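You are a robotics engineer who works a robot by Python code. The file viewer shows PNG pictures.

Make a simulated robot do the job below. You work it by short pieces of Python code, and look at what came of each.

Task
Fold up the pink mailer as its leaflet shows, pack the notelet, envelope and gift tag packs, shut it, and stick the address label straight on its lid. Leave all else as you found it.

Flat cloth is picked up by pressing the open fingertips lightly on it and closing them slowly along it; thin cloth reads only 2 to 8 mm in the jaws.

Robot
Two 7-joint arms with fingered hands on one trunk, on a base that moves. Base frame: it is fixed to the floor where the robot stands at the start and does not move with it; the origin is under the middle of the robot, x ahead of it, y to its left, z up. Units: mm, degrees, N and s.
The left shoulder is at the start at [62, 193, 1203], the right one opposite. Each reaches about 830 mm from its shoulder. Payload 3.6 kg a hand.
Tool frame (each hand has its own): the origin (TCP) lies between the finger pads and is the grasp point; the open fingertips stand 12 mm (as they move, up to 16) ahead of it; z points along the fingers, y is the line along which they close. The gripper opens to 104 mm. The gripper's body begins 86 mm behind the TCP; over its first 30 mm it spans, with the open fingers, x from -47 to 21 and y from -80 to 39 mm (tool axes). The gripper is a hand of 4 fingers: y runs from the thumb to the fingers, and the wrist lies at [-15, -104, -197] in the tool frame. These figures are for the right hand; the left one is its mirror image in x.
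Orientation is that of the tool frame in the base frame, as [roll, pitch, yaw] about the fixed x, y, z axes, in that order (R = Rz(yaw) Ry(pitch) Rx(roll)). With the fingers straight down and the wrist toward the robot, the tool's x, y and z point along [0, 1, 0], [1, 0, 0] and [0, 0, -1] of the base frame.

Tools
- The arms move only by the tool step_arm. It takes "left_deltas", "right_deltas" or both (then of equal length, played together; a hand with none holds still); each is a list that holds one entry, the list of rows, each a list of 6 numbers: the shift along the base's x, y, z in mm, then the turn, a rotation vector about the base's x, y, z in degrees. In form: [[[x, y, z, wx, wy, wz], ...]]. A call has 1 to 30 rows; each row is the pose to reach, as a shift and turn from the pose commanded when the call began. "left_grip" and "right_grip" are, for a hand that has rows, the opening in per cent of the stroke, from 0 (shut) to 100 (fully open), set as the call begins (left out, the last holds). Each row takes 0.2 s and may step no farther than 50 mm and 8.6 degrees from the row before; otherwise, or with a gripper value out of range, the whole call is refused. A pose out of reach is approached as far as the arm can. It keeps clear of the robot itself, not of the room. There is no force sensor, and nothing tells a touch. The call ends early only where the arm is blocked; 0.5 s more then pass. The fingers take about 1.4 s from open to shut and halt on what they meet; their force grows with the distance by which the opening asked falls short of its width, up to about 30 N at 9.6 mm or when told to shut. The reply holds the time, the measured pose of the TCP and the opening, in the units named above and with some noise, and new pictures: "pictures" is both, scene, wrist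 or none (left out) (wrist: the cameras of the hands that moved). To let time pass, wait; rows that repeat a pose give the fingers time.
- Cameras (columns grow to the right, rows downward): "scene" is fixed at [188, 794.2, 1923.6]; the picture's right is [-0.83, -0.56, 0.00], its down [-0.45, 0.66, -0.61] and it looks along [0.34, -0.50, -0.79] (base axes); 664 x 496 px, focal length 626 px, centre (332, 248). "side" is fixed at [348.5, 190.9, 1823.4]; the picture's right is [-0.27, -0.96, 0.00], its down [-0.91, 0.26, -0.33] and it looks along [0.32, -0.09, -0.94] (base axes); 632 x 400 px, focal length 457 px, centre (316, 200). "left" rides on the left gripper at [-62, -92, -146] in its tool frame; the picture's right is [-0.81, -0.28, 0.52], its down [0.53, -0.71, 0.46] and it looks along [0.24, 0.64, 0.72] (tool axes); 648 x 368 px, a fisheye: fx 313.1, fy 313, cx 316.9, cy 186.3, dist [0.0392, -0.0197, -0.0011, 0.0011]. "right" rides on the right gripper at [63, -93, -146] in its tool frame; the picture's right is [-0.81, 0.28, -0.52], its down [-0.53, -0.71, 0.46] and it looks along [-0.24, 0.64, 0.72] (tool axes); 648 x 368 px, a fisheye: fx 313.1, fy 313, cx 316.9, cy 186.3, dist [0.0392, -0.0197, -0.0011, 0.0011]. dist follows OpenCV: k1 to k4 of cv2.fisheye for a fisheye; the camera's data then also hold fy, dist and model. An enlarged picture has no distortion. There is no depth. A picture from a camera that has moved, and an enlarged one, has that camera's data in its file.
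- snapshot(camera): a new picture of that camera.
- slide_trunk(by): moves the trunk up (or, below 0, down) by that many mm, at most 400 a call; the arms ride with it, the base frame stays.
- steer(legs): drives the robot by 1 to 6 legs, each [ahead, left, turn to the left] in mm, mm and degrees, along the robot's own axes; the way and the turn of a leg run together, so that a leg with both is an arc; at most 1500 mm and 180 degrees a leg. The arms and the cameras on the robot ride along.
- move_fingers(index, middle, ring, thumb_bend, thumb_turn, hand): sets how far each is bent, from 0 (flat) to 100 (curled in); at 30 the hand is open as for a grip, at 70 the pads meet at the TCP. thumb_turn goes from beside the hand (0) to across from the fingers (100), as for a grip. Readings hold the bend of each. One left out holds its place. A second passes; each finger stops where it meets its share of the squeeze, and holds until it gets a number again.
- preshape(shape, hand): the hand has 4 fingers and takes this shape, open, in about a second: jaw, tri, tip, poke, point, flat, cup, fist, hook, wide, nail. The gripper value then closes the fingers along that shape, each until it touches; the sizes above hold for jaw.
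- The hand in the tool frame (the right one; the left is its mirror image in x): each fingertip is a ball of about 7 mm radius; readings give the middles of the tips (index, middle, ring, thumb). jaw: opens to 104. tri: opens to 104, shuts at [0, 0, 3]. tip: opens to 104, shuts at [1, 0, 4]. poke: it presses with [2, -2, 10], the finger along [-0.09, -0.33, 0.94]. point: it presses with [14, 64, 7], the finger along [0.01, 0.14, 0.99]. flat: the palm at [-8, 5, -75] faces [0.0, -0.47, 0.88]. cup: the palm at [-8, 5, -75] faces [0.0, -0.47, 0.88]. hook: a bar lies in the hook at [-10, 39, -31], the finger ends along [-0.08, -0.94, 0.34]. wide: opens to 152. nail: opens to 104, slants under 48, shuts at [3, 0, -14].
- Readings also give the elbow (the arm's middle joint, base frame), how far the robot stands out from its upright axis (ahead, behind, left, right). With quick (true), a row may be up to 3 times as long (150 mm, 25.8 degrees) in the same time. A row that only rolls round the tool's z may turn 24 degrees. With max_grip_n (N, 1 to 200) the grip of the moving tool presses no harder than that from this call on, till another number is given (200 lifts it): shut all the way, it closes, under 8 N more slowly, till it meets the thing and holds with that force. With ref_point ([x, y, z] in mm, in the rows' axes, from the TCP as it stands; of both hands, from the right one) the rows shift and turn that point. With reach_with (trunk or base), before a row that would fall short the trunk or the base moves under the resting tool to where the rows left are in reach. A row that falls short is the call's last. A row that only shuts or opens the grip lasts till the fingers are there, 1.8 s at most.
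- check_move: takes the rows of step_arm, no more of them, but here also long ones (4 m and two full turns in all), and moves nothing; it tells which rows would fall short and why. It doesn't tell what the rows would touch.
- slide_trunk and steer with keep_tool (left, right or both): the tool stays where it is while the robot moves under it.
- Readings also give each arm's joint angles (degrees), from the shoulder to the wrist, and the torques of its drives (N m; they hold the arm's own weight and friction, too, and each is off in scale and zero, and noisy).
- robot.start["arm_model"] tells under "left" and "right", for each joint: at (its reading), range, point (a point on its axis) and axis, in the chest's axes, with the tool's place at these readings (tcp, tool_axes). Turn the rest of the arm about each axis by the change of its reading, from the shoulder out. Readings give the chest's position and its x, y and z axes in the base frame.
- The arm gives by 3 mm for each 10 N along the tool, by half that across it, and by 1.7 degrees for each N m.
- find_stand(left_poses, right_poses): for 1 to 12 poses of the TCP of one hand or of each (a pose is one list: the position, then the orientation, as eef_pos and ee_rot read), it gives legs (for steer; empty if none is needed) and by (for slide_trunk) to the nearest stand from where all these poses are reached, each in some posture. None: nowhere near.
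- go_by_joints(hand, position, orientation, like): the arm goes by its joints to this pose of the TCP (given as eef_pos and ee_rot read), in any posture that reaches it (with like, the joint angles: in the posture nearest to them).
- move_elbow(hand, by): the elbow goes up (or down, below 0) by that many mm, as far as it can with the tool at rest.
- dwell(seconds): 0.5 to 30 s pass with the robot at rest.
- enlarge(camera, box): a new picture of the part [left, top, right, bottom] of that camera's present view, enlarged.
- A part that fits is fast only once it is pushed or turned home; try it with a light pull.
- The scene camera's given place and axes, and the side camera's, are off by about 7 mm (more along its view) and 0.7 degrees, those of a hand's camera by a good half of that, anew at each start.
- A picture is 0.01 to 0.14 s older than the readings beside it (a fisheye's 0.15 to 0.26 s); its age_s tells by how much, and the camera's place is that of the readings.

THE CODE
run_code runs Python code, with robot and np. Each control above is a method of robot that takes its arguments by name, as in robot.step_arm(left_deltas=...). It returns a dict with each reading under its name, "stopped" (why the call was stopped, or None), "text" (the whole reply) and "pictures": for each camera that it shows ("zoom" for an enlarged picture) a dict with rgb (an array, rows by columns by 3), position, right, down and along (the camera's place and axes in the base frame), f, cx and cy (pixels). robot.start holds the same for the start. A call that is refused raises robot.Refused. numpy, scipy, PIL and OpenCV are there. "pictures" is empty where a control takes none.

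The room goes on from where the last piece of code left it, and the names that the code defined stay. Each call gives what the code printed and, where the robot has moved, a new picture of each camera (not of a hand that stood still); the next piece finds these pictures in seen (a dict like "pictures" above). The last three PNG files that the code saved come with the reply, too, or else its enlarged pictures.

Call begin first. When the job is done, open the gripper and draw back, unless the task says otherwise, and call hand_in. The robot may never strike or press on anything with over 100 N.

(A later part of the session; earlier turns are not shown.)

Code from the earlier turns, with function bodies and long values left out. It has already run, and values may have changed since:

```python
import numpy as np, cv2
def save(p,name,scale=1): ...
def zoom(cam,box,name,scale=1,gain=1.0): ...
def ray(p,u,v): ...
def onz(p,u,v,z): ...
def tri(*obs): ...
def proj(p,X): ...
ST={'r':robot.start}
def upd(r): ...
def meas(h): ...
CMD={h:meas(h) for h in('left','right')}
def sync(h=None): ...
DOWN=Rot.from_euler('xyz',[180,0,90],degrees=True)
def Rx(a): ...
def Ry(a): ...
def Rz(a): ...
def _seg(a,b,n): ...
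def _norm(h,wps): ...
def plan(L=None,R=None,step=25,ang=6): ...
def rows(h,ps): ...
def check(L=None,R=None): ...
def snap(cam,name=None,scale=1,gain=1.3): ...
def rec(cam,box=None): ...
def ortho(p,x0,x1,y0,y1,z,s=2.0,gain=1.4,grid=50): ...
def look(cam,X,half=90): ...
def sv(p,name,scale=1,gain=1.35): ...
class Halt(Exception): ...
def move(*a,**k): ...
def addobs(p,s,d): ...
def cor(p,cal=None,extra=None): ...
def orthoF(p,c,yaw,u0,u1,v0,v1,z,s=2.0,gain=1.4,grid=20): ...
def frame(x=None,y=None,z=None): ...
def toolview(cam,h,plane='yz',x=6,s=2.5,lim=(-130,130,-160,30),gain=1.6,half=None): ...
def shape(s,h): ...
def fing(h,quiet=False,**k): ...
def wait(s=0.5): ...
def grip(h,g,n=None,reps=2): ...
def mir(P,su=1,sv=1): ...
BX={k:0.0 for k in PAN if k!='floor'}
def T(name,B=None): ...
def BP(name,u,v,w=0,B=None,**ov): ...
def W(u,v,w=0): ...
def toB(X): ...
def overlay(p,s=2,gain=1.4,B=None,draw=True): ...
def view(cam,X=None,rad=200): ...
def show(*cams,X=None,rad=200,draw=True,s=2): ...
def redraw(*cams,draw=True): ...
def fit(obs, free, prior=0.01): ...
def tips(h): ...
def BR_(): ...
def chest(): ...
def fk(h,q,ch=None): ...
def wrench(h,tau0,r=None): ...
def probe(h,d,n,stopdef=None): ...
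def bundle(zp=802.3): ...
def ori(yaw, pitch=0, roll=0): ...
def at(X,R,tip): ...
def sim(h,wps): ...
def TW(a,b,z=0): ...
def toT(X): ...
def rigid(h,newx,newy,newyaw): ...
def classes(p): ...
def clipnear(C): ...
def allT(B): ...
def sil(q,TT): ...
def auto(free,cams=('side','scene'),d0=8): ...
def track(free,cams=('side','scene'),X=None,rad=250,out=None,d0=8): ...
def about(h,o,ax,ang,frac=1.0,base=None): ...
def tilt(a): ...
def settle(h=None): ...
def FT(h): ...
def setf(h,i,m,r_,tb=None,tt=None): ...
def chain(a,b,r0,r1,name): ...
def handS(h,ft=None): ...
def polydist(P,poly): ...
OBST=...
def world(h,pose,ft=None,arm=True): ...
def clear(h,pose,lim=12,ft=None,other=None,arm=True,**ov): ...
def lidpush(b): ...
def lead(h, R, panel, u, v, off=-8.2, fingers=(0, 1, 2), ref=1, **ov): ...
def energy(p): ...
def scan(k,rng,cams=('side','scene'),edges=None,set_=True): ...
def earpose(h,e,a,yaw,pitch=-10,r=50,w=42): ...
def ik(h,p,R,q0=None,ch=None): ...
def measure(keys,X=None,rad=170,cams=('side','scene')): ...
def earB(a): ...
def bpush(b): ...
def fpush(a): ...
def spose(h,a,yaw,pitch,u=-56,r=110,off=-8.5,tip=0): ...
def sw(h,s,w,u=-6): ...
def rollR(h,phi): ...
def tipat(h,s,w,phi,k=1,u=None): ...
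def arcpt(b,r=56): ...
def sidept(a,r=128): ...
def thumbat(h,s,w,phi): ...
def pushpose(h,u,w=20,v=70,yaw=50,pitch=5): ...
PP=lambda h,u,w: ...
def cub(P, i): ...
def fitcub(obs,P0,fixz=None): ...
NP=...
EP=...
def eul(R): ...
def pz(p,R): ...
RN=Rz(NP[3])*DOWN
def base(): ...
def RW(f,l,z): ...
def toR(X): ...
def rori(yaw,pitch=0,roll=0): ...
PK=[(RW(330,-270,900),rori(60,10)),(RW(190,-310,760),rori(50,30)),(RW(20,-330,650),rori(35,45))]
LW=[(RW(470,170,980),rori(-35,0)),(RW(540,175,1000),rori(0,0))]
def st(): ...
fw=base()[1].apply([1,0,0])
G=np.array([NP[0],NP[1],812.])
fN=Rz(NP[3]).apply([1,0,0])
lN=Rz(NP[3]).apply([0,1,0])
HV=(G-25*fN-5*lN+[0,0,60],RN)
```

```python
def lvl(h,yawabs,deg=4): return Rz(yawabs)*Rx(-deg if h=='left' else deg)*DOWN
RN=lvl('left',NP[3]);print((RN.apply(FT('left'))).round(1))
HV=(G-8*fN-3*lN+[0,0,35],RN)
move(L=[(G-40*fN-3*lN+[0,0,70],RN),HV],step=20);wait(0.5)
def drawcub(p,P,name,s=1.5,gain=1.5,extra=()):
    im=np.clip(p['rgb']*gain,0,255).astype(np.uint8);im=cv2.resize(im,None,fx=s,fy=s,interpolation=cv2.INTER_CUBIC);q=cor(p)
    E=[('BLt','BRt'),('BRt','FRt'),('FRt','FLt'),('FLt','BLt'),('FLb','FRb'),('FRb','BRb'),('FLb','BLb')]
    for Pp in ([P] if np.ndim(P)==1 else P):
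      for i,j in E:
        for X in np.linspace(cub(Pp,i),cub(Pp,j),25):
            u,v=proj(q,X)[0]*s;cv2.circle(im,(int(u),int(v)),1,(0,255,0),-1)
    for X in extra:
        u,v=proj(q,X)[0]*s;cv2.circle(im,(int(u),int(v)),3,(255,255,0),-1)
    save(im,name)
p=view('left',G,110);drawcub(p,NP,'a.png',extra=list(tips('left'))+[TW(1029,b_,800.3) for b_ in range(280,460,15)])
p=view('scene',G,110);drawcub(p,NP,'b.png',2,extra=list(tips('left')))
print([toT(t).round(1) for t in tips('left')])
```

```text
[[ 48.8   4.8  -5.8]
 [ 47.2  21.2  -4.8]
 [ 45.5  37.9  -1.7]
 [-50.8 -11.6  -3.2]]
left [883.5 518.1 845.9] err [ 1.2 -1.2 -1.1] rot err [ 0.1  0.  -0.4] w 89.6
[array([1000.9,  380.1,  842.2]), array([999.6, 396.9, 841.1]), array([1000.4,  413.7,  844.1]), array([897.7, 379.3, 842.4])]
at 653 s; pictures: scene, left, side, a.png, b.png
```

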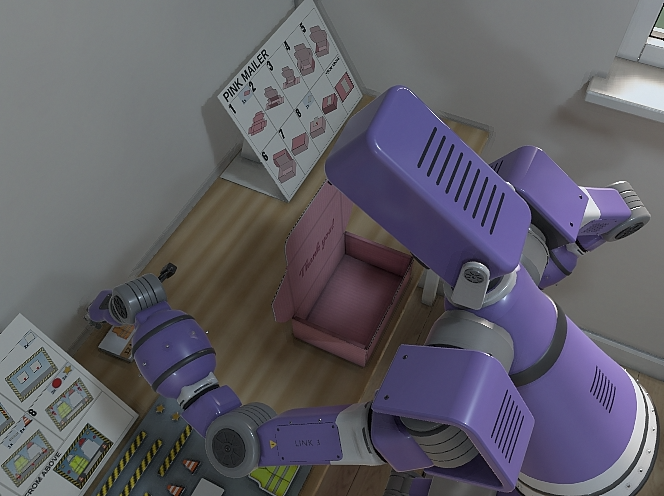

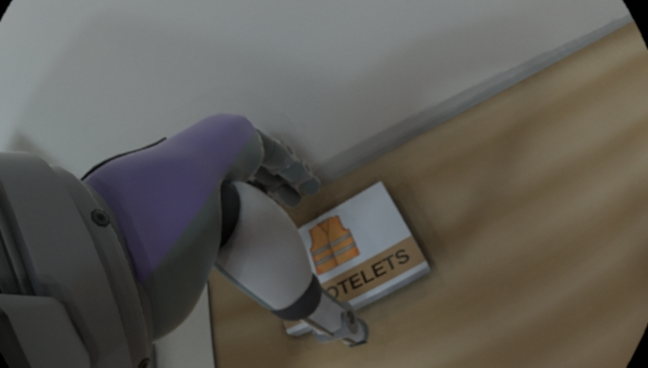

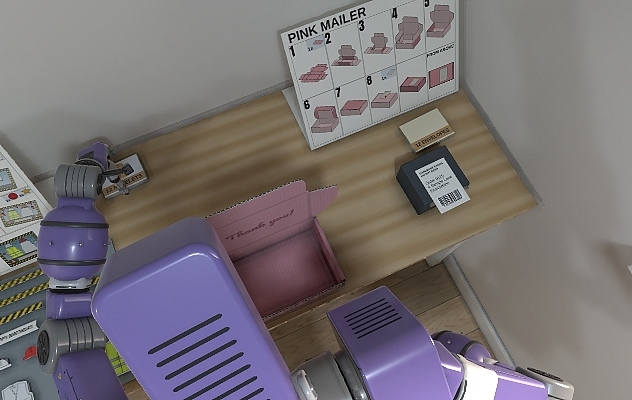

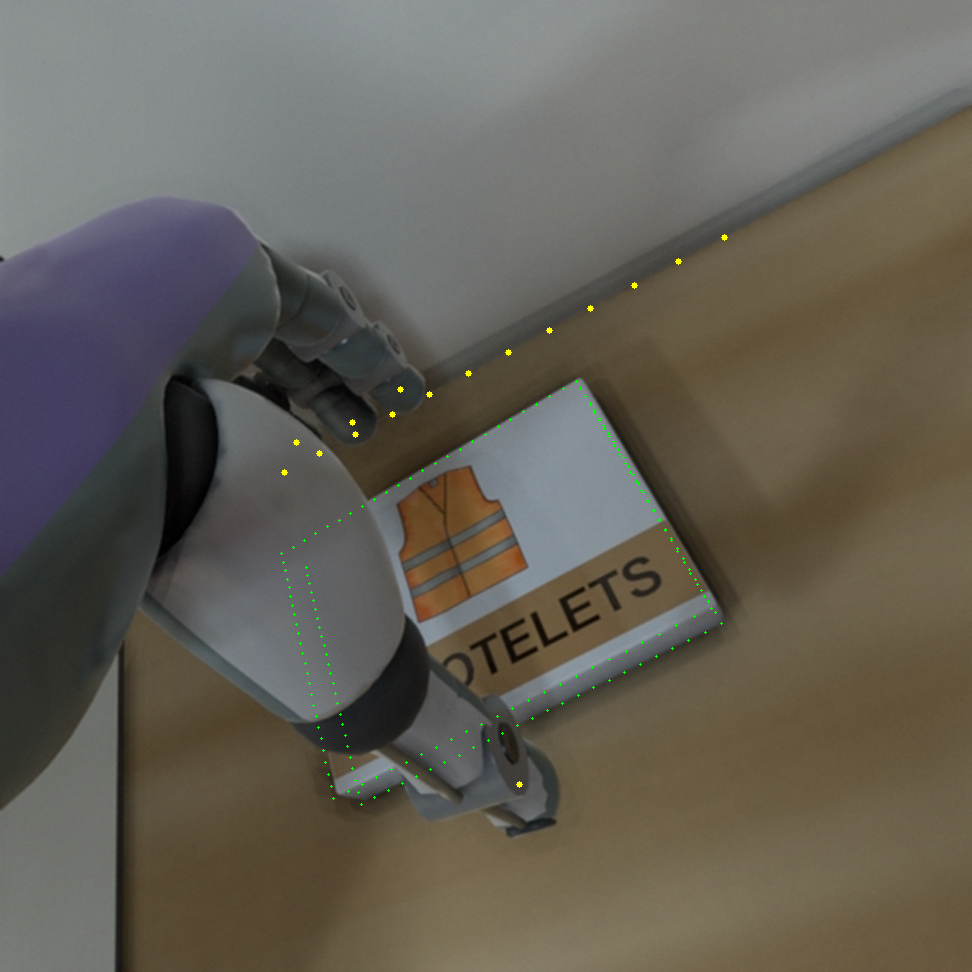

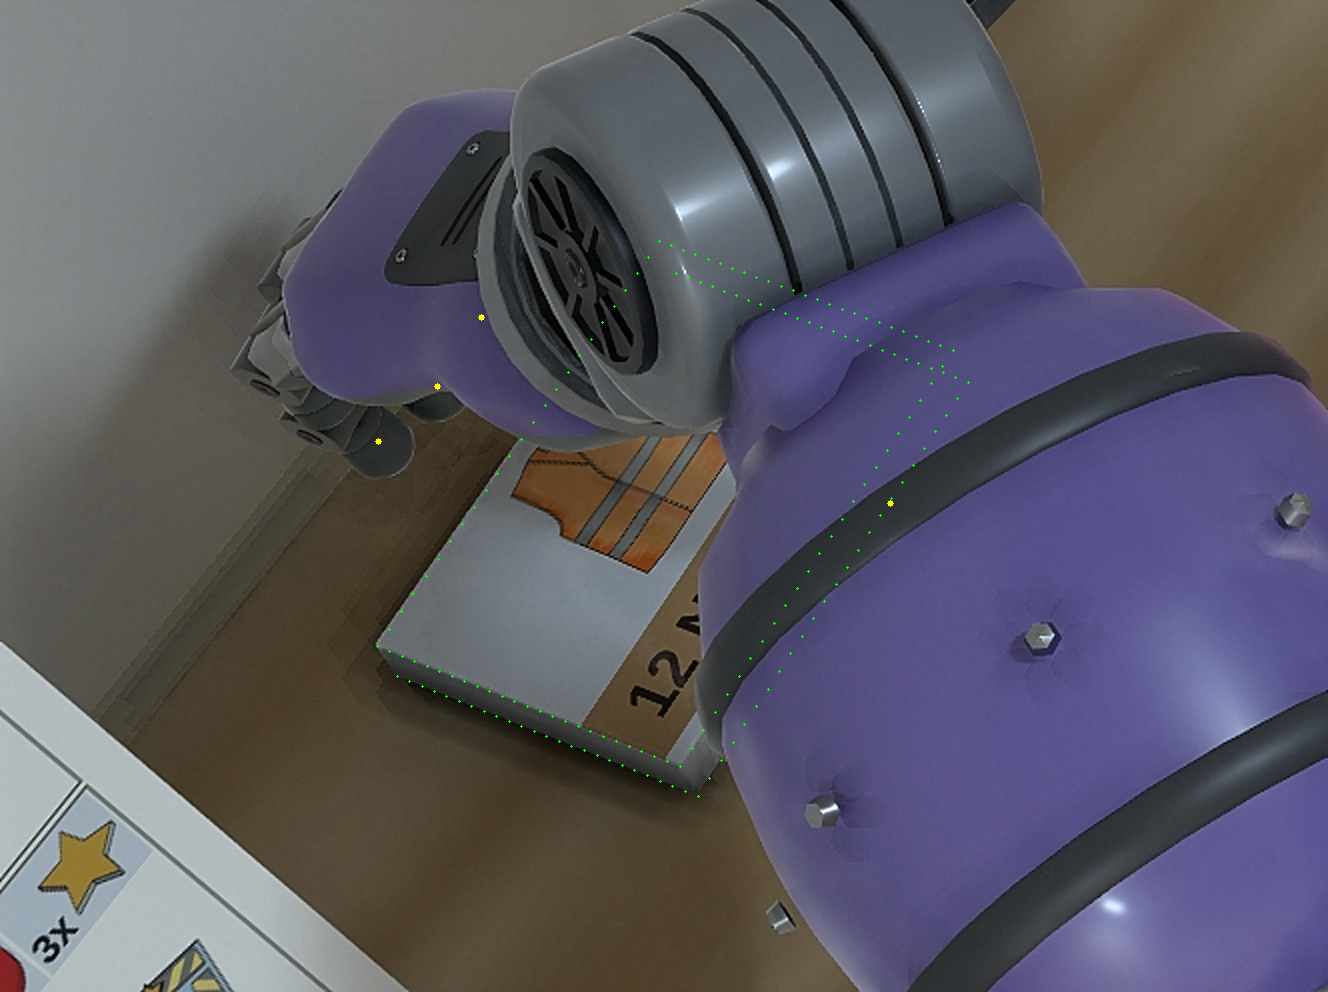

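```python
GP=G-2.5*fN-3*lN
move(L=[(GP+[0,0,30],RN),(GP+[0,0,3],RN)],step=6);wait(0.5)
print([toT(t).round(1) for t in tips('left')])
grip('left',0,14,6);settle('left')
print([toT(t).round(1) for t in tips('left')])
move(L=[(GP+[0,0,14],RN)],step=4);move(L=[(GP-20*fN+[0,0,45],RN)],step=10);wait(0.5)
print(ST['r']['left_width'],FT('left'))
NH=NP.copy();NH[:3]+=meas('left')[0]-(GP+[0,0,3])
p=view('left',meas('left')[0],110);drawcub(p,NH,'a.png',extra=list(tips('left')))
p=view('side',meas('left')[0],110);drawcub(p,NH,'b.png',2,extra=list(tips('left')))
```

```text
left [889.3 521.4 814.2] err [ 1.7  0.9 -0.8] rot err [ 0.1 -0.1 -0.3] w 89.6
[array([1007.4,  382.3,  810.6]), array([1006. ,  399.1,  809.5]), array([1006.9,  415.8,  812.5]), array([904.2, 381.5, 811. ])]
left w 71.9 [46.0, 46.0, 47.0, 40.0, 99.0] [[-5.4, 37.7, 3.5], [11.1, 37.6, 3.6], [27.1, 37.4, 0.1], [-0.3, -45.4, 4.7]] 
left [46.0, 46.0, 47.0, 40.0, 99.0] [[-5.4, 37.7, 3.5], [11.1, 37.6, 3.6], [27.1, 37.4, 0.1], [-0.3, -45.4, 4.7]]
[array([994.1, 382.2, 811.1]), array([993. , 398.6, 809.9]), array([991.7, 414.7, 812.3]), array([910.9, 381.8, 809.5])]
left [888.7 520.8 826.5] err [1.1 0.3 0.5] rot err [ 0.1  0.  -0.3] w 71.9
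left [870.1 518.1 857.5] err [2.  1.9 0.5] rot err [ 0.1 -0.1 -0.3] w 68.7
69.1 [[ -5.1  38.    3.8]
 [ 11.1  37.6   3.6]
 [ 28.   37.6  -0.3]
 [ -0.1 -45.8   3. ]]
at 661 s; pictures: scene, left, side, a.png, b.png
```

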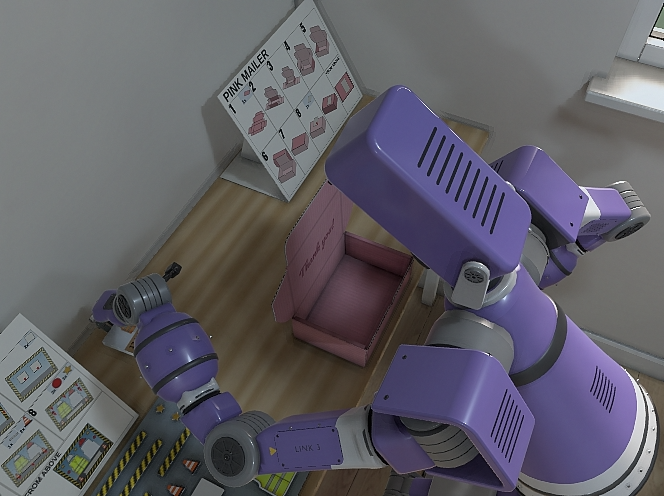

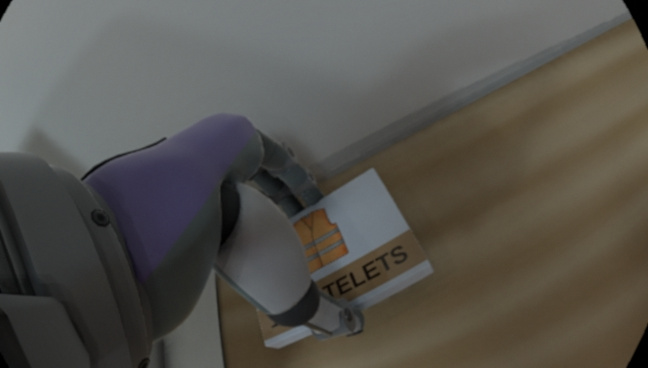

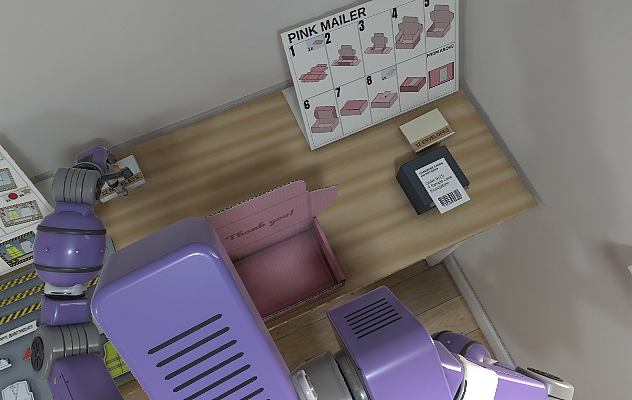

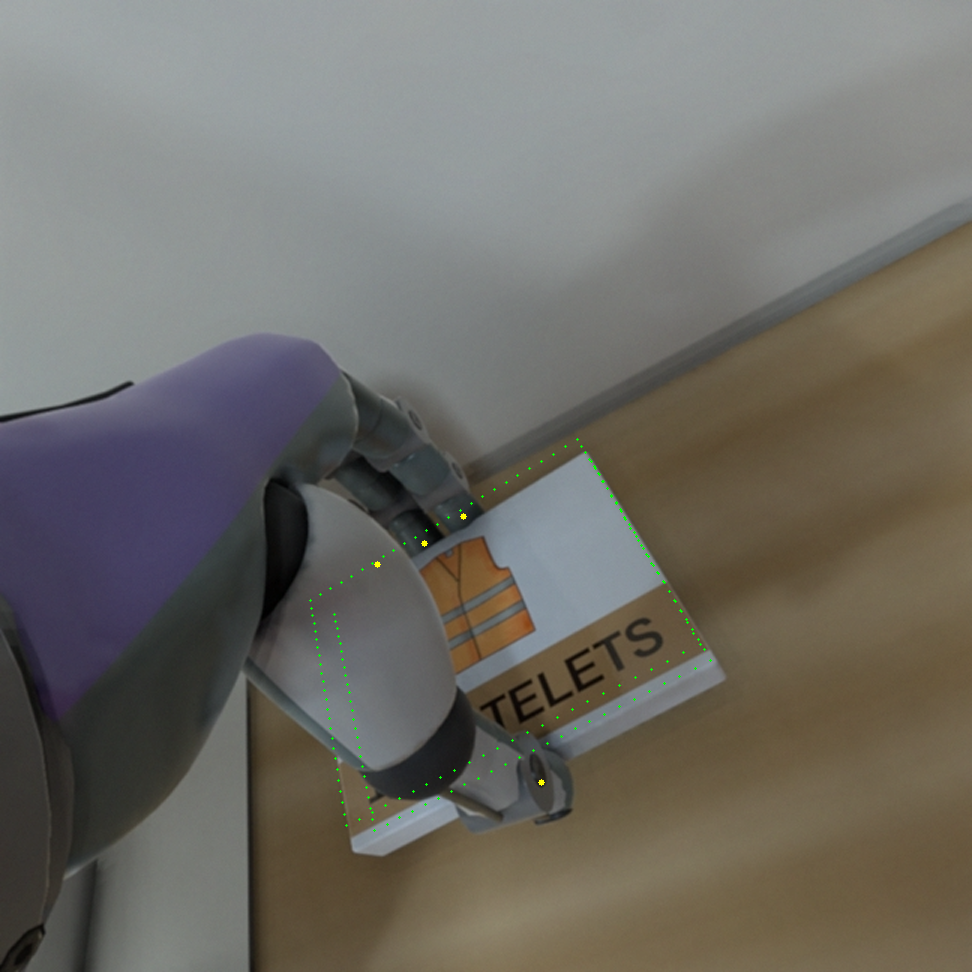

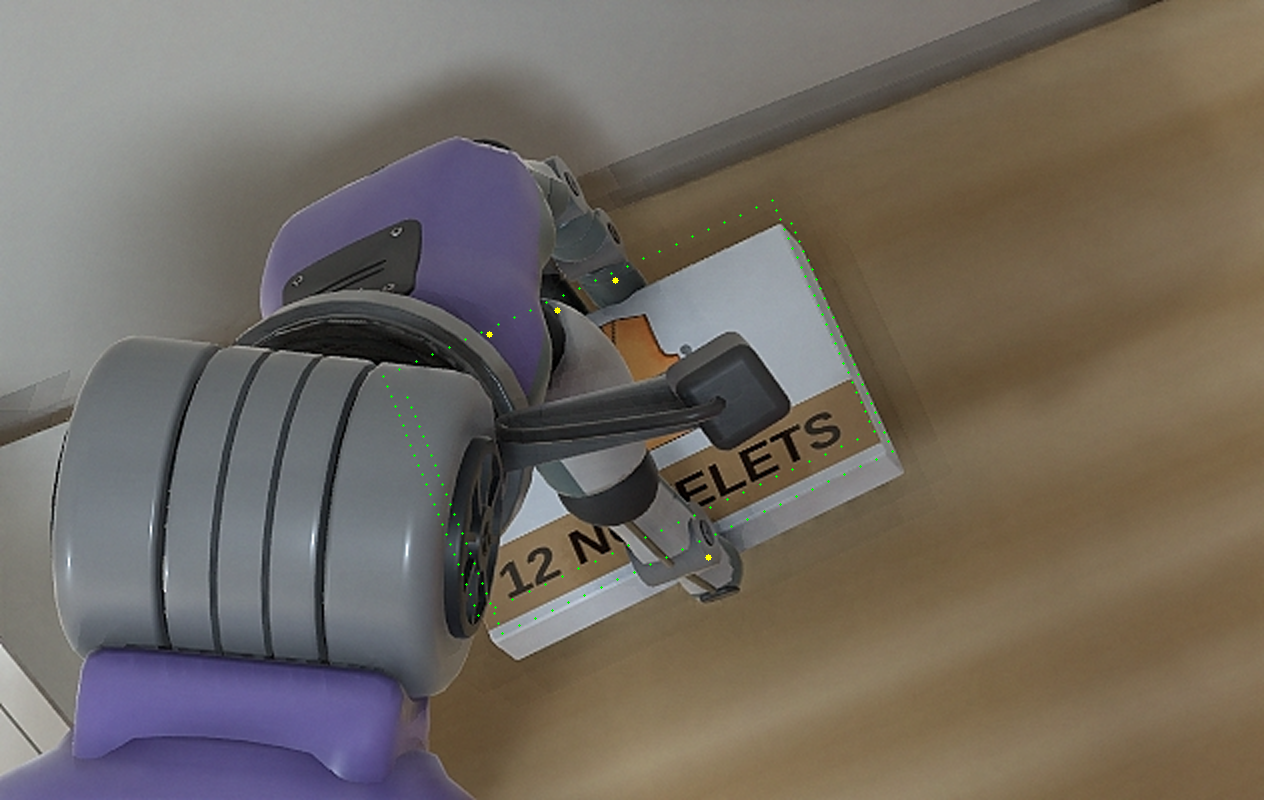

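```python
move(L=[(GP-90*fN+[0,0,70],RN)],step=20)
upd(robot.slide_trunk(by=80));sync()
upd(robot.steer(legs=[[-190,-20,0]]));sync();st()
RB=lvl('left',BX['yaw'])
WP=[(TW(570,390,950),RB),(W(-15,120,130),RB),(W(-8,-3,110),RB)]
for w in WP+[(W(0,-3,60),RB),(W(2,-3,16),RB)]: clear('left',w,lim=25)
sim('left',WP+[(W(2,-3,16),RB)]);check(L=WP+[(W(2,-3,16),RB)])
```

```text
left [800.1 502.9 882.8] err [0.4 1.8 0.8] rot err [ 0.1 -0.1 -0.3] w 69.1
base T [ 59. 206.] [28.4, 212.9, 8.2] chest [  43.   -1. 1214.] pitch 24.9 out [691.0, 260.0, 369.0, 503.0] travel [-436.0, 101.0] 
   left tcp T [680. 357. 961.] elbow T [ 351.  501. 1018.]
   right tcp T [  75. -121.  629.] elbow T [ -25. -216. 1049.]
free
free
free
lid:middle1 18 | lid:middle2 18 | lid:ring1 21 | lid:ring2 21 | B:middle2 22 | F:thumb3 22 | F:thumb2 22 | B:middle3 22 | lid:middle3 22
floor:middle3 3 | floor:index3 4 | floor:thumb3 4 | table:middle3 6 | floor:ring3 6 | B:middle1 14 | B:middle2 14 | B:ring1 17 | B:ring2 17
[ 53.  34. -20. 120.  31. -95.  35.] 0.0 elbow [186.2 596.1 985.4] wrist [ 399.2  483.3 1145.7]
[  58.   16.  -38.  117.   13. -102.   45.] 0.0 elbow [236.6 507.5 964.1] wrist [ 410.4  343.2 1127.2]
[ 63.  -0. -49. 100.   3. -99.  52.] 0.0 elbow [269.9 418.1 971.4] wrist [ 434.5  222.4 1107.2]
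[ 57.   2. -52.  90.  -1. -83.  54.] 0.0 elbow [244.  423.3 950.9] wrist [ 444.4  223.8 1013.2]
every row is in reach
left fingertips at the last pose, as now bent (base frame): [[591.0, 210.0, 815.0], [588.0, 225.0, 814.0], [586.0, 242.0, 817.0], [507.0, 203.0, 816.0]]
at 666 s; pictures: scene, right, left, side
```

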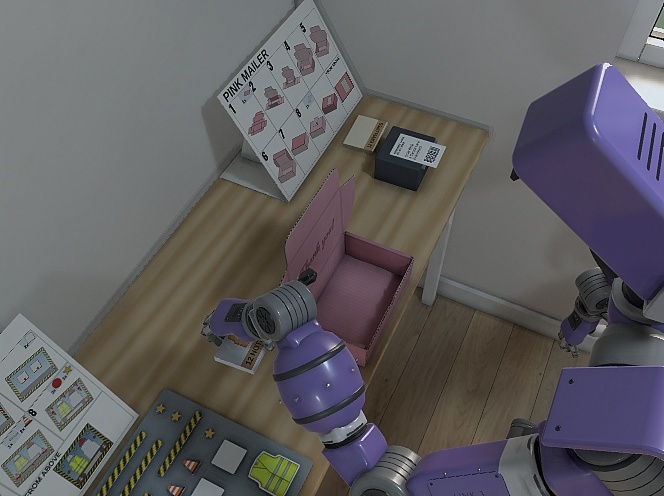

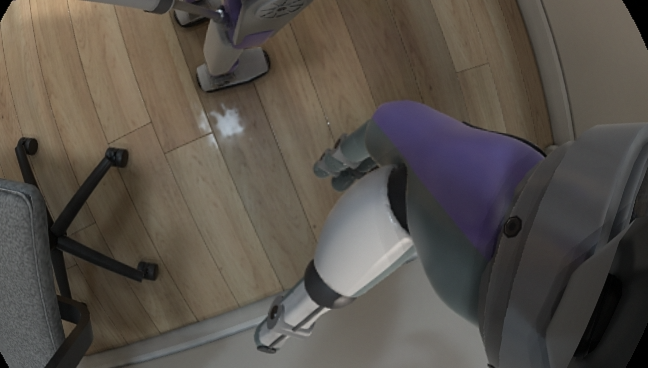

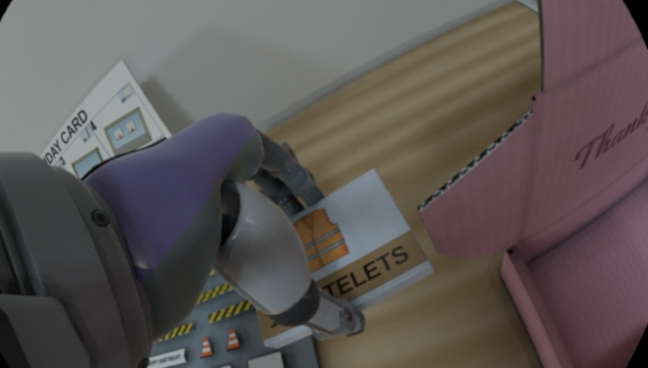

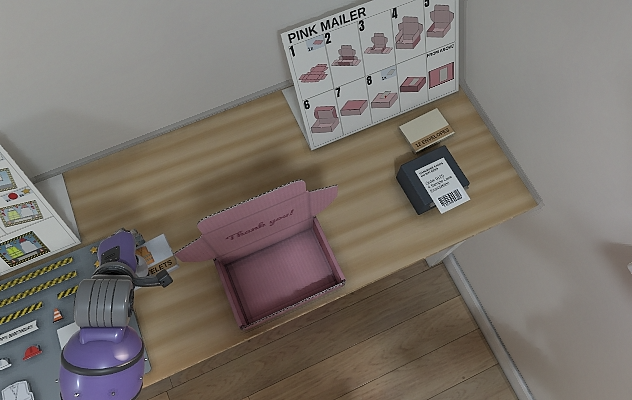

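```python
p0,R0=CMD['left']
move(L=[(TW(680,395,960),R0)]+WP,step=22)
track(['lid','flL'],X=W(0,0,100),rad=240,d0=2)
```

```text
left [542.2 206.4 911.3] err [ 0.3 -2.1 -0.2] rot err [ 0.2 -0.1  0.4] w 68.7
auto {'x': 548.8, 'y': 213.1, 'yaw': 8.0, 'lid': 0.7, 'flL': 2.1} 3145 T [574.1 130.3]
at 670 s; pictures: scene, left, side, a.png, b.png
```

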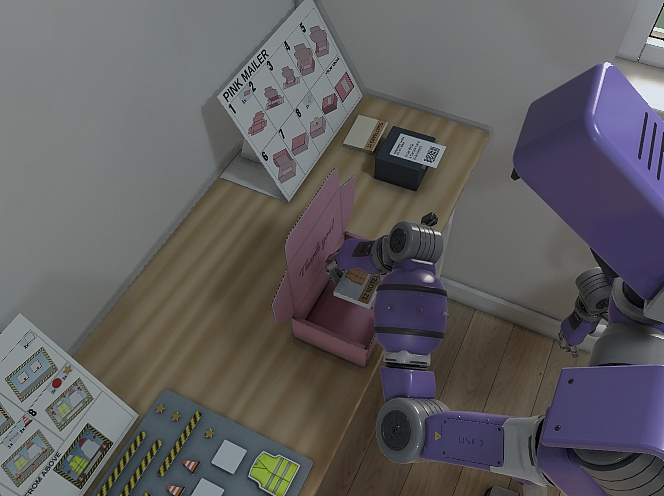

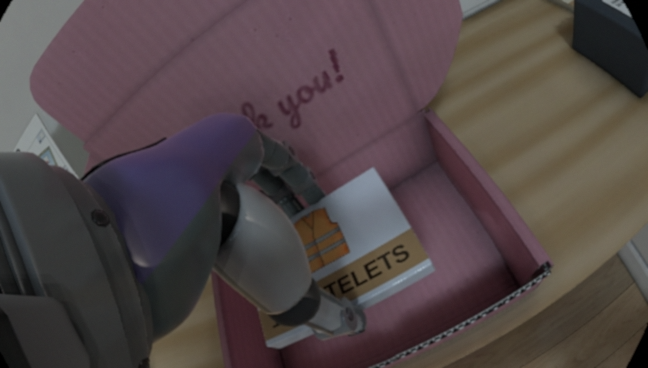

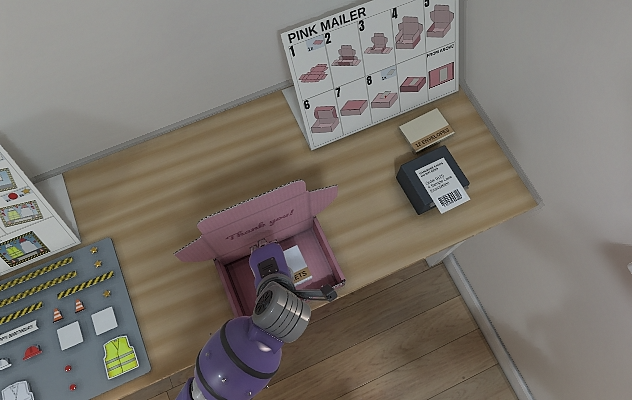

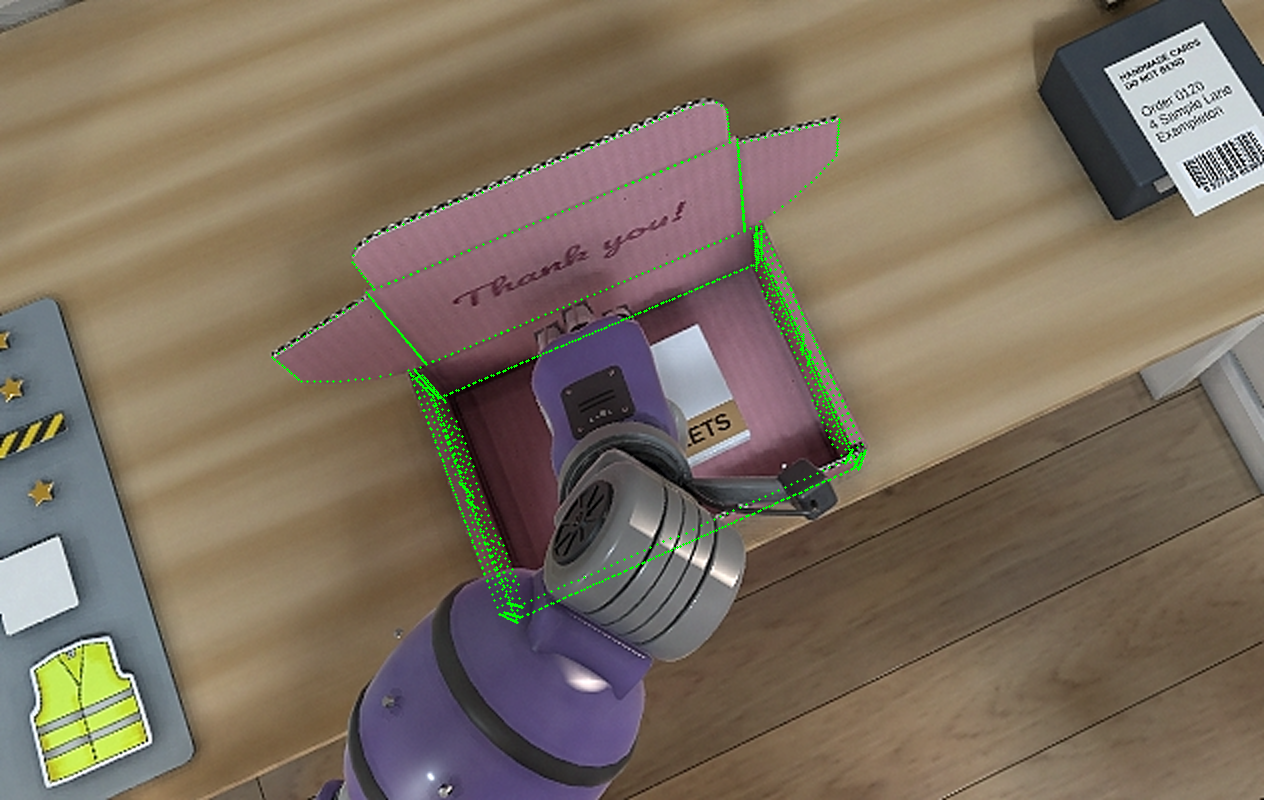

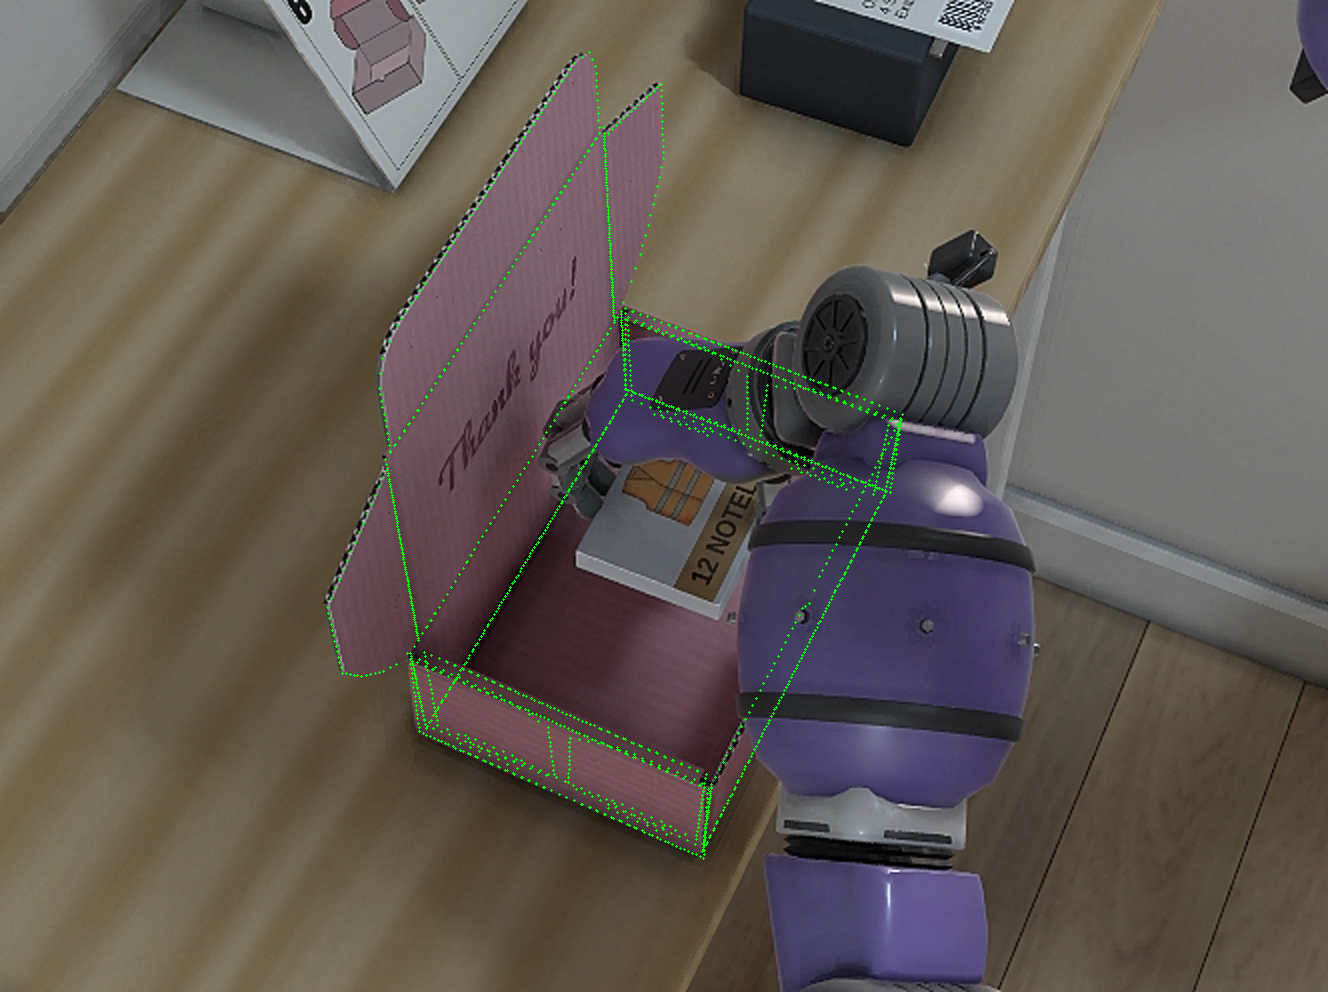

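```python
move(L=[(W(3,-3,60),RB),(W(5,-3,28),RB)],step=12)
move(L=[(W(5,-3,15.3),RB)],step=4)
grip('left',82,200,5);settle('left')
move(L=[(W(3,-3,40),RB),(W(-10,-3,115),RB)],step=12)
move(L=[(W(-40,200,140),ori(-20))],step=30)
track(['lid'],X=W(0,0,100),rad=240,d0=2,out=['side'])
```

```text
left [555.2 208.9 830.2] err [ 1.1 -1.9  0.7] rot err [ 0.1 -0.1  0.4] w 69.6
left [555.5 211.  818.7] err [1.4 0.2 1.9] rot err [ 0.1 -0.1  0.4] w 69.6
left w 85.3 [38.0, 38.0, 37.0, 38.0, 98.0] [[-6.1, 49.1, 4.2], [11.3, 48.4, 3.8], [28.3, 50.4, -0.9], [-0.4, -49.9, 2.9]] 
left [38.0, 38.0, 37.0, 38.0, 98.0] [[-6.1, 49.1, 4.2], [11.3, 48.4, 3.8], [28.3, 50.4, -0.9], [-0.4, -49.9, 2.9]]
left [540.6 209.1 918.7] err [1.3 0.4 2.2] rot err [ 0.1 -0.2  0.4] w 85.3
left [481.8 406.8 945. ] err [0.3 1.2 3.5] rot err [ 0.3 -0.3  0.1] w 85.3
auto {'x': 549.4, 'y': 212.6, 'yaw': 8.0, 'lid': 0.5} 4825 T [574.7 129.7]
at 681 s; pictures: scene, left, side, a.png
```

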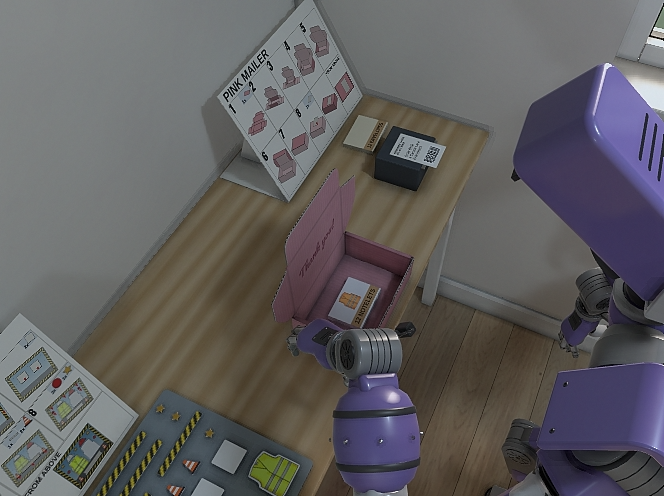

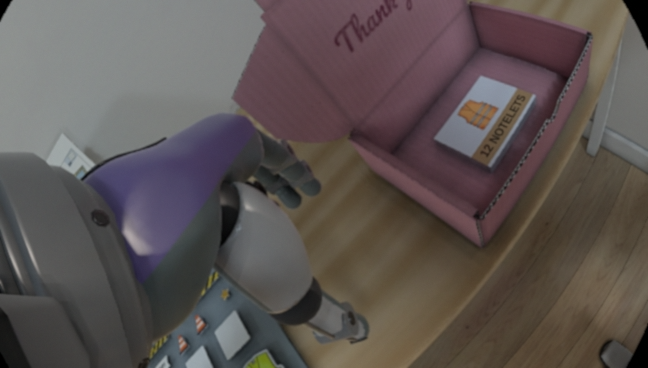

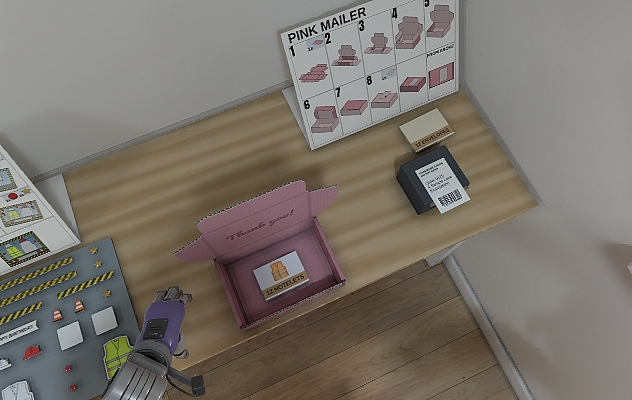

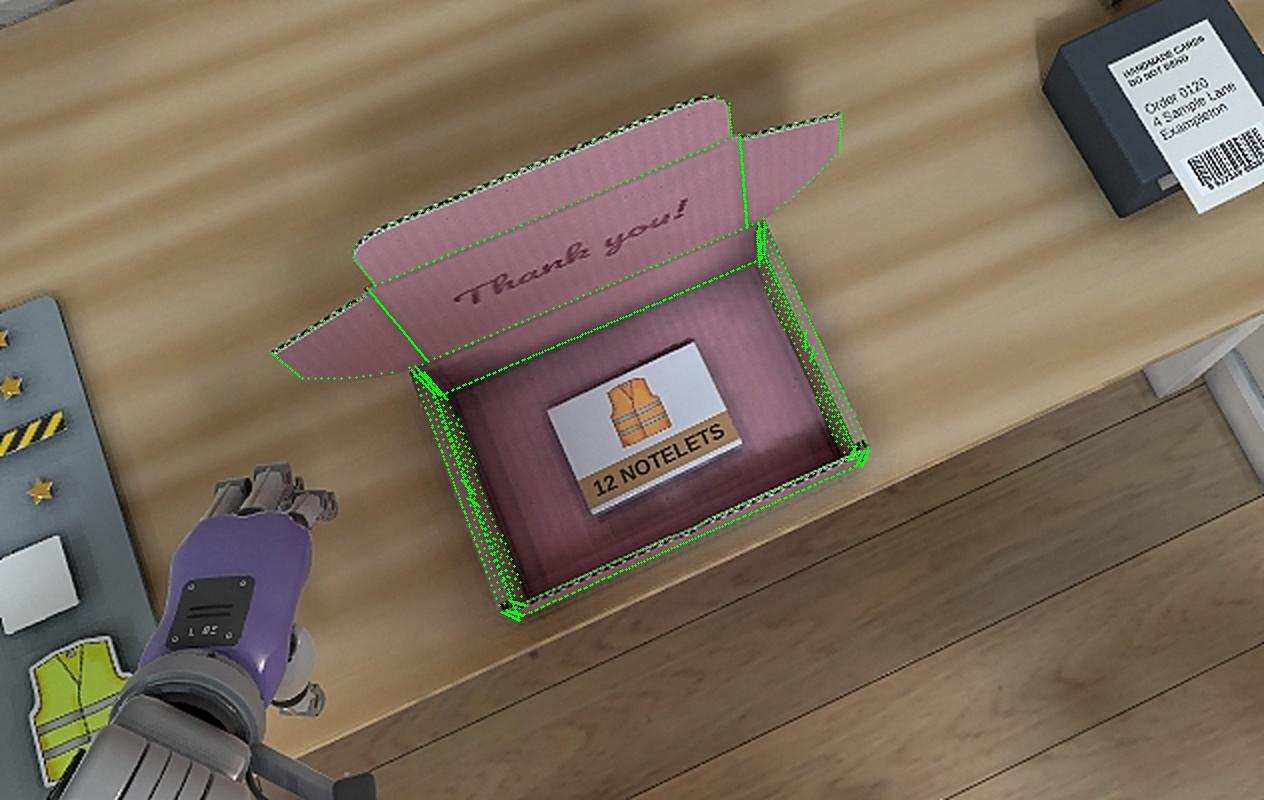

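```python
a=dict(robot.enlarge(camera='scene',box=[540,30,664,130])['pictures']['zoom']);a['cam']='scene'
b=dict(robot.enlarge(camera='side',box=[560,230,632,310])['pictures']['zoom']);b['cam']='side'
sv(a,'a.png',1,1.4);sv(b,'b.png',1,1.4);print(a['rgb'].shape,b['rgb'].shape)
```

```text
(496, 664, 3) (400, 632, 3)
at 681 s; pictures: a.png, b.png
```

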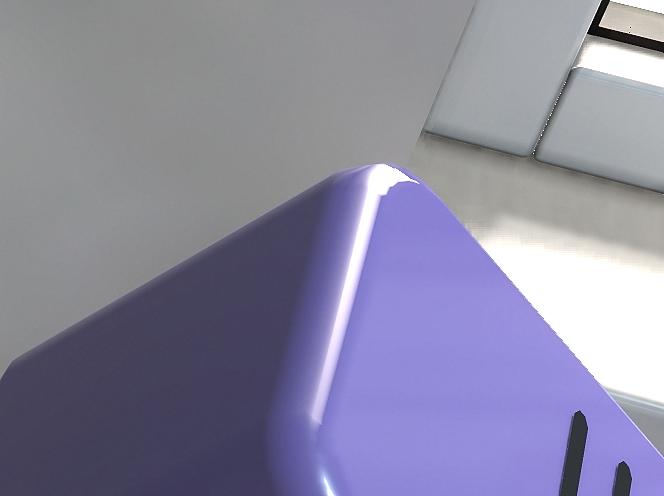

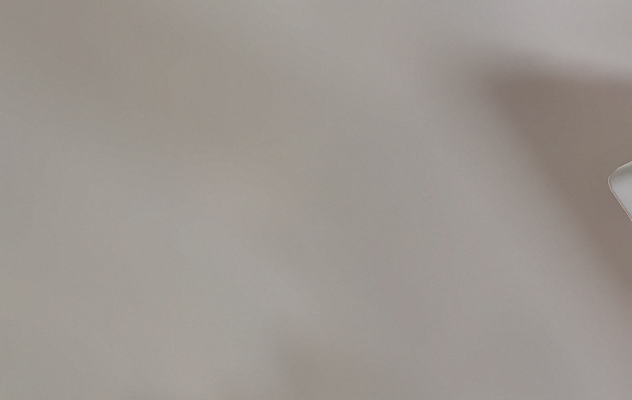

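```python
sc=dict(seen['scene']);sc['cam']='scene'
print(tri((cor(sc),586,99),(cor(b),608,180)))
X=tri((cor(sc),586,99),(cor(b),608,180));X=X[0] if isinstance(X,tuple) else X;print(toT(X))
for px in((597,72),(618,55)):
    o,d=cor(sc)['position'],ray(cor(sc),*px);d=d[1] if isinstance(d,tuple) else d
    t=(-491-toT(o)[1])/(toT(o+d)-toT(o))[1];print(toT(o+t*d))
RE=lvl('right',EP[3]);GE=np.array([EP[0],EP[1],813.]);fE=Rz(EP[3]).apply([1,0,0]);lE=Rz(EP[3]).apply([0,1,0])
o=toT(base()[0])
q0=np.array([40,35,-30,90,30,-80,20.])
for ab in((200,130),(220,100),(240,130),(180,60),(260,170)):
    dlt=TW(ab[0],ab[1],0)-TW(o[0],o[1],0)
    for z in(0,110):
        q,e=ik('right',GE-dlt+[0,0,z],RE,q0);print(ab,z,q.round(0),round(e,1),'elbow',toT(fk('right',q)[2][3]+dlt).round(0))
```

```text
(array([ 354.7, -398.3, 1009.4]), [1.4049170292084363, 1.404917029208432])
[ 292.4 -446.  1009.4]
[ 289.9 -491.  1050.1]
[ 263.3 -491.  1101.8]
(200, 130) 0 [ 53.  45.  -6.  60.  60. -59. -24.] 0.0 elbow [ 391. -280. 1020.]
(200, 130) 110 [ 57.  50.  -4.  72.  59. -73. -14.] 0.0 elbow [ 391. -303. 1051.]
(220, 100) 0 [ 44.  46.  -6.  73.  58. -59. -14.] 0.0 elbow [ 379. -318. 1010.]
(220, 100) 110 [ 49.  52.  -1.  84.  59. -73.  -7.] 0.0 elbow [ 386. -338. 1040.]
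(240, 130) 0 [ 41.  48.  -1.  72.  61. -59. -20.] 0.0 elbow [ 385. -295. 1012.]
(240, 130) 110 [ 45.  53.   4.  83.  62. -74. -11.] 0.0 elbow [ 390. -315. 1042.]
(180, 60) 0 [ 53.  42. -13.  69.  53. -58. -10.] 0.0 elbow [ 376. -336. 1009.]
(180, 60) 110 [ 58.  46. -10.  80.  53. -73.  -3.] 0.0 elbow [ 384. -356. 1039.]
(260, 170) 0 [ 39.  49.   5.  67.  65. -61. -28.] 0.0 elbow [ 399. -260. 1016.]
(260, 170) 110 [ 43.  54.  11.  78.  64. -75. -19.] 0.0 elbow [ 400. -280. 1045.]
at 681 s; pictures: none, as the robot has not moved
```

```python
OBST['sill']=((-600,295),(-600,-440),(1000,1060))
def park(h):
    s=1 if h=='left' else -1
    return [(RW(330,s*270,900),rori(-s*60,10)),(RW(190,s*310,760),rori(-s*50,30)),(RW(20,s*330,640),rori(-s*35,45))]
PL=[(TW(470,400,945),ori(-40))]+park('left')
for w in PL: clear('left',w,lim=40)
sim('left',PL);check(L=PL)
UR=park('right')[1::-1]+[(TW(470,-170,960),rori(35)),(TW(529,-259,960),RE)]
for w in UR: clear('right',w,lim=60)
sim('right',UR);check(R=UR)
```

```text
free
free
free
free
[ 51.  69. -32. 132.  66. -63.  12.] 0.0 elbow [  97.2  706.4 1104.1] wrist [ 325.6  532.6 1142.2]
[ 44.  90. -40. 131.  86. -49. -22.] 0.0 elbow [  43.2  724.7 1196. ] wrist [ 285.6  590.3 1112.4]
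[ 24.  86. -55. 133.  41. -50.  11.] 0.0 elbow [  32.9  720.8 1160.3] wrist [188.  552.5 983. ]
[  5.  70. -62. 116.  16. -51.  35.] 0.0 elbow [ -11.2  689.7 1079.3] wrist [ 66.1 526.1 853.3]
every row is in reach
left fingertips at the last pose, as now bent (base frame): [[27.0, 522.0, 604.0], [35.0, 537.0, 604.0], [46.0, 551.0, 606.0], [-32.0, 559.0, 675.0]]
free
free
free
free
[-18.  70.  -4. 133.  44. -62.  -5.] 0.0 elbow [ 106.  -266.3 1106. ] wrist [277.4 -67.9 983.1]
[  8.  75.   5. 131.  81. -65. -24.] 0.0 elbow [ 164.  -267.4 1121.4] wrist [ 381.6  -76.7 1112.4]
[  7.  68.  25. 114.  87. -69. -22.] 0.0 elbow [ 152.1 -261.4 1097.6] wrist [ 423.9 -181.7 1157.3]
[ 22.  71.  13.  98.  76. -65.   0.] 0.0 elbow [ 181.6 -259.5 1106.9] wrist [ 465.3 -229.1 1155.8]
every row is in reach
right fingertips at the last pose, as now bent (base frame): [[616.0, -161.0, 957.0], [620.0, -177.0, 955.0], [624.0, -193.0, 958.0], [501.0, -191.0, 957.0]]
at 681 s; pictures: scene, side
```

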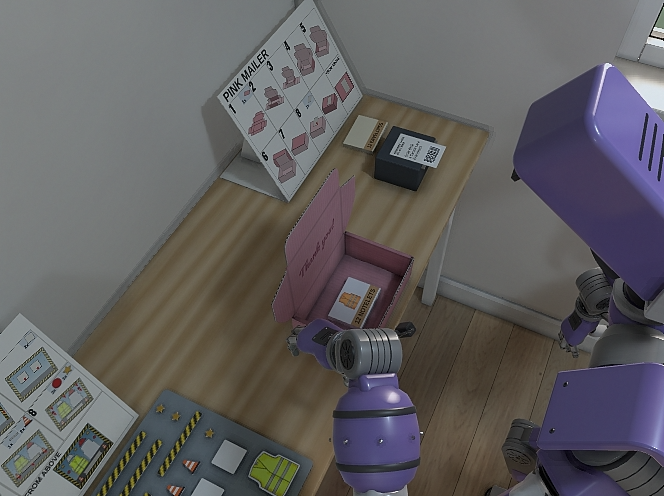

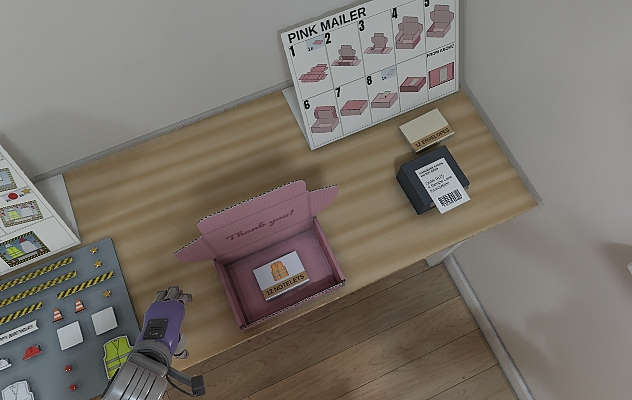

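```python
move(L=PL,step=35,ang=7);move(R=UR,step=35,ang=7)
upd(robot.move_elbow(hand='right',by=-50));st()
grip('right',88,200,3)
upd(robot.steer(legs=[[172,-65,0]]));sync();st()
OBST['leafR']=((834,1030),(-470,-55),(800,830));OBST['leafR2']=((850,1030),(-470,-55),(830,880));OBST['leafR3']=((870,1030),(-470,-55),(880,1100))
GE=np.array([EP[0],EP[1],812.5])+3*lE
for z in(110,50,0): clear('right',(GE+[0,0,z],RE),lim=30)
sim('right',[(GE+[0,0,110],RE),(GE,RE)]);check(R=[(GE+[0,0,110],RE),(GE,RE)])
```

```text
left [  1.4 541.  641.3] err [ 0.6 -1.3  1.3] rot err [ 0.4  0.  -0.1] w 85.3
right [ 559.5 -179.5  960.3] err [-1.8 -0.9  0.3] rot err [ 0.2 -0.2 -0.2] w 103.9
base T [ 59. 206.] [28.1, 212.8, 8.2] chest [  43.    1. 1214.] pitch 24.8 out [547.0, 260.0, 550.0, 579.0] travel [-436.0, 101.0] 
   left tcp T [ 81. 535. 641.] elbow T [  89.  684. 1078.]
   right tcp T [ 527. -260.  961.] elbow T [ 138. -290. 1133.]
right w 89.8 [35.0, 35.0, 35.0, 36.0, 98.0] [[6.1, 53.0, 4.3], [-11.5, 53.2, 2.6], [-27.1, 53.9, -0.4], [-0.3, -54.5, 2.8]] 
base T [227. 139.] [204.2, 171.1, 8.5] chest [  46.    2. 1214.] pitch 24.8 out [548.0, 260.0, 549.0, 579.0] travel [-436.0, 100.0] 
   left tcp T [250. 469. 641.] elbow T [ 257.  621. 1081.]
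   right tcp T [ 699. -324.  959.] elbow T [ 309. -354. 1132.]
free
dispenser:thumb3 13 | leafR2:middle2 18 | leafR:middle3 26
table:index3 1 | leafR:middle2 2 | dispenser:thumb3 13 | leafR2:middle2 18
[ 49.  60.  -7.  79.  69. -66. -10.] 0.0 elbow [ 424.1 -261.7 1073.8] wrist [ 709.8 -277.2 1118.3]
[ 45.  52. -10.  67.  68. -54. -20.] 0.0 elbow [ 424.3 -235.7 1032.9] wrist [ 709.8 -277.2 1008.3]
every row is in reach
right fingertips at the last pose, as now bent (base frame): [[856.0, -209.0, 809.0], [859.0, -225.0, 809.0], [864.0, -241.0, 811.0], [753.0, -237.0, 810.0]]
at 695 s; pictures: scene, right, left, side
```

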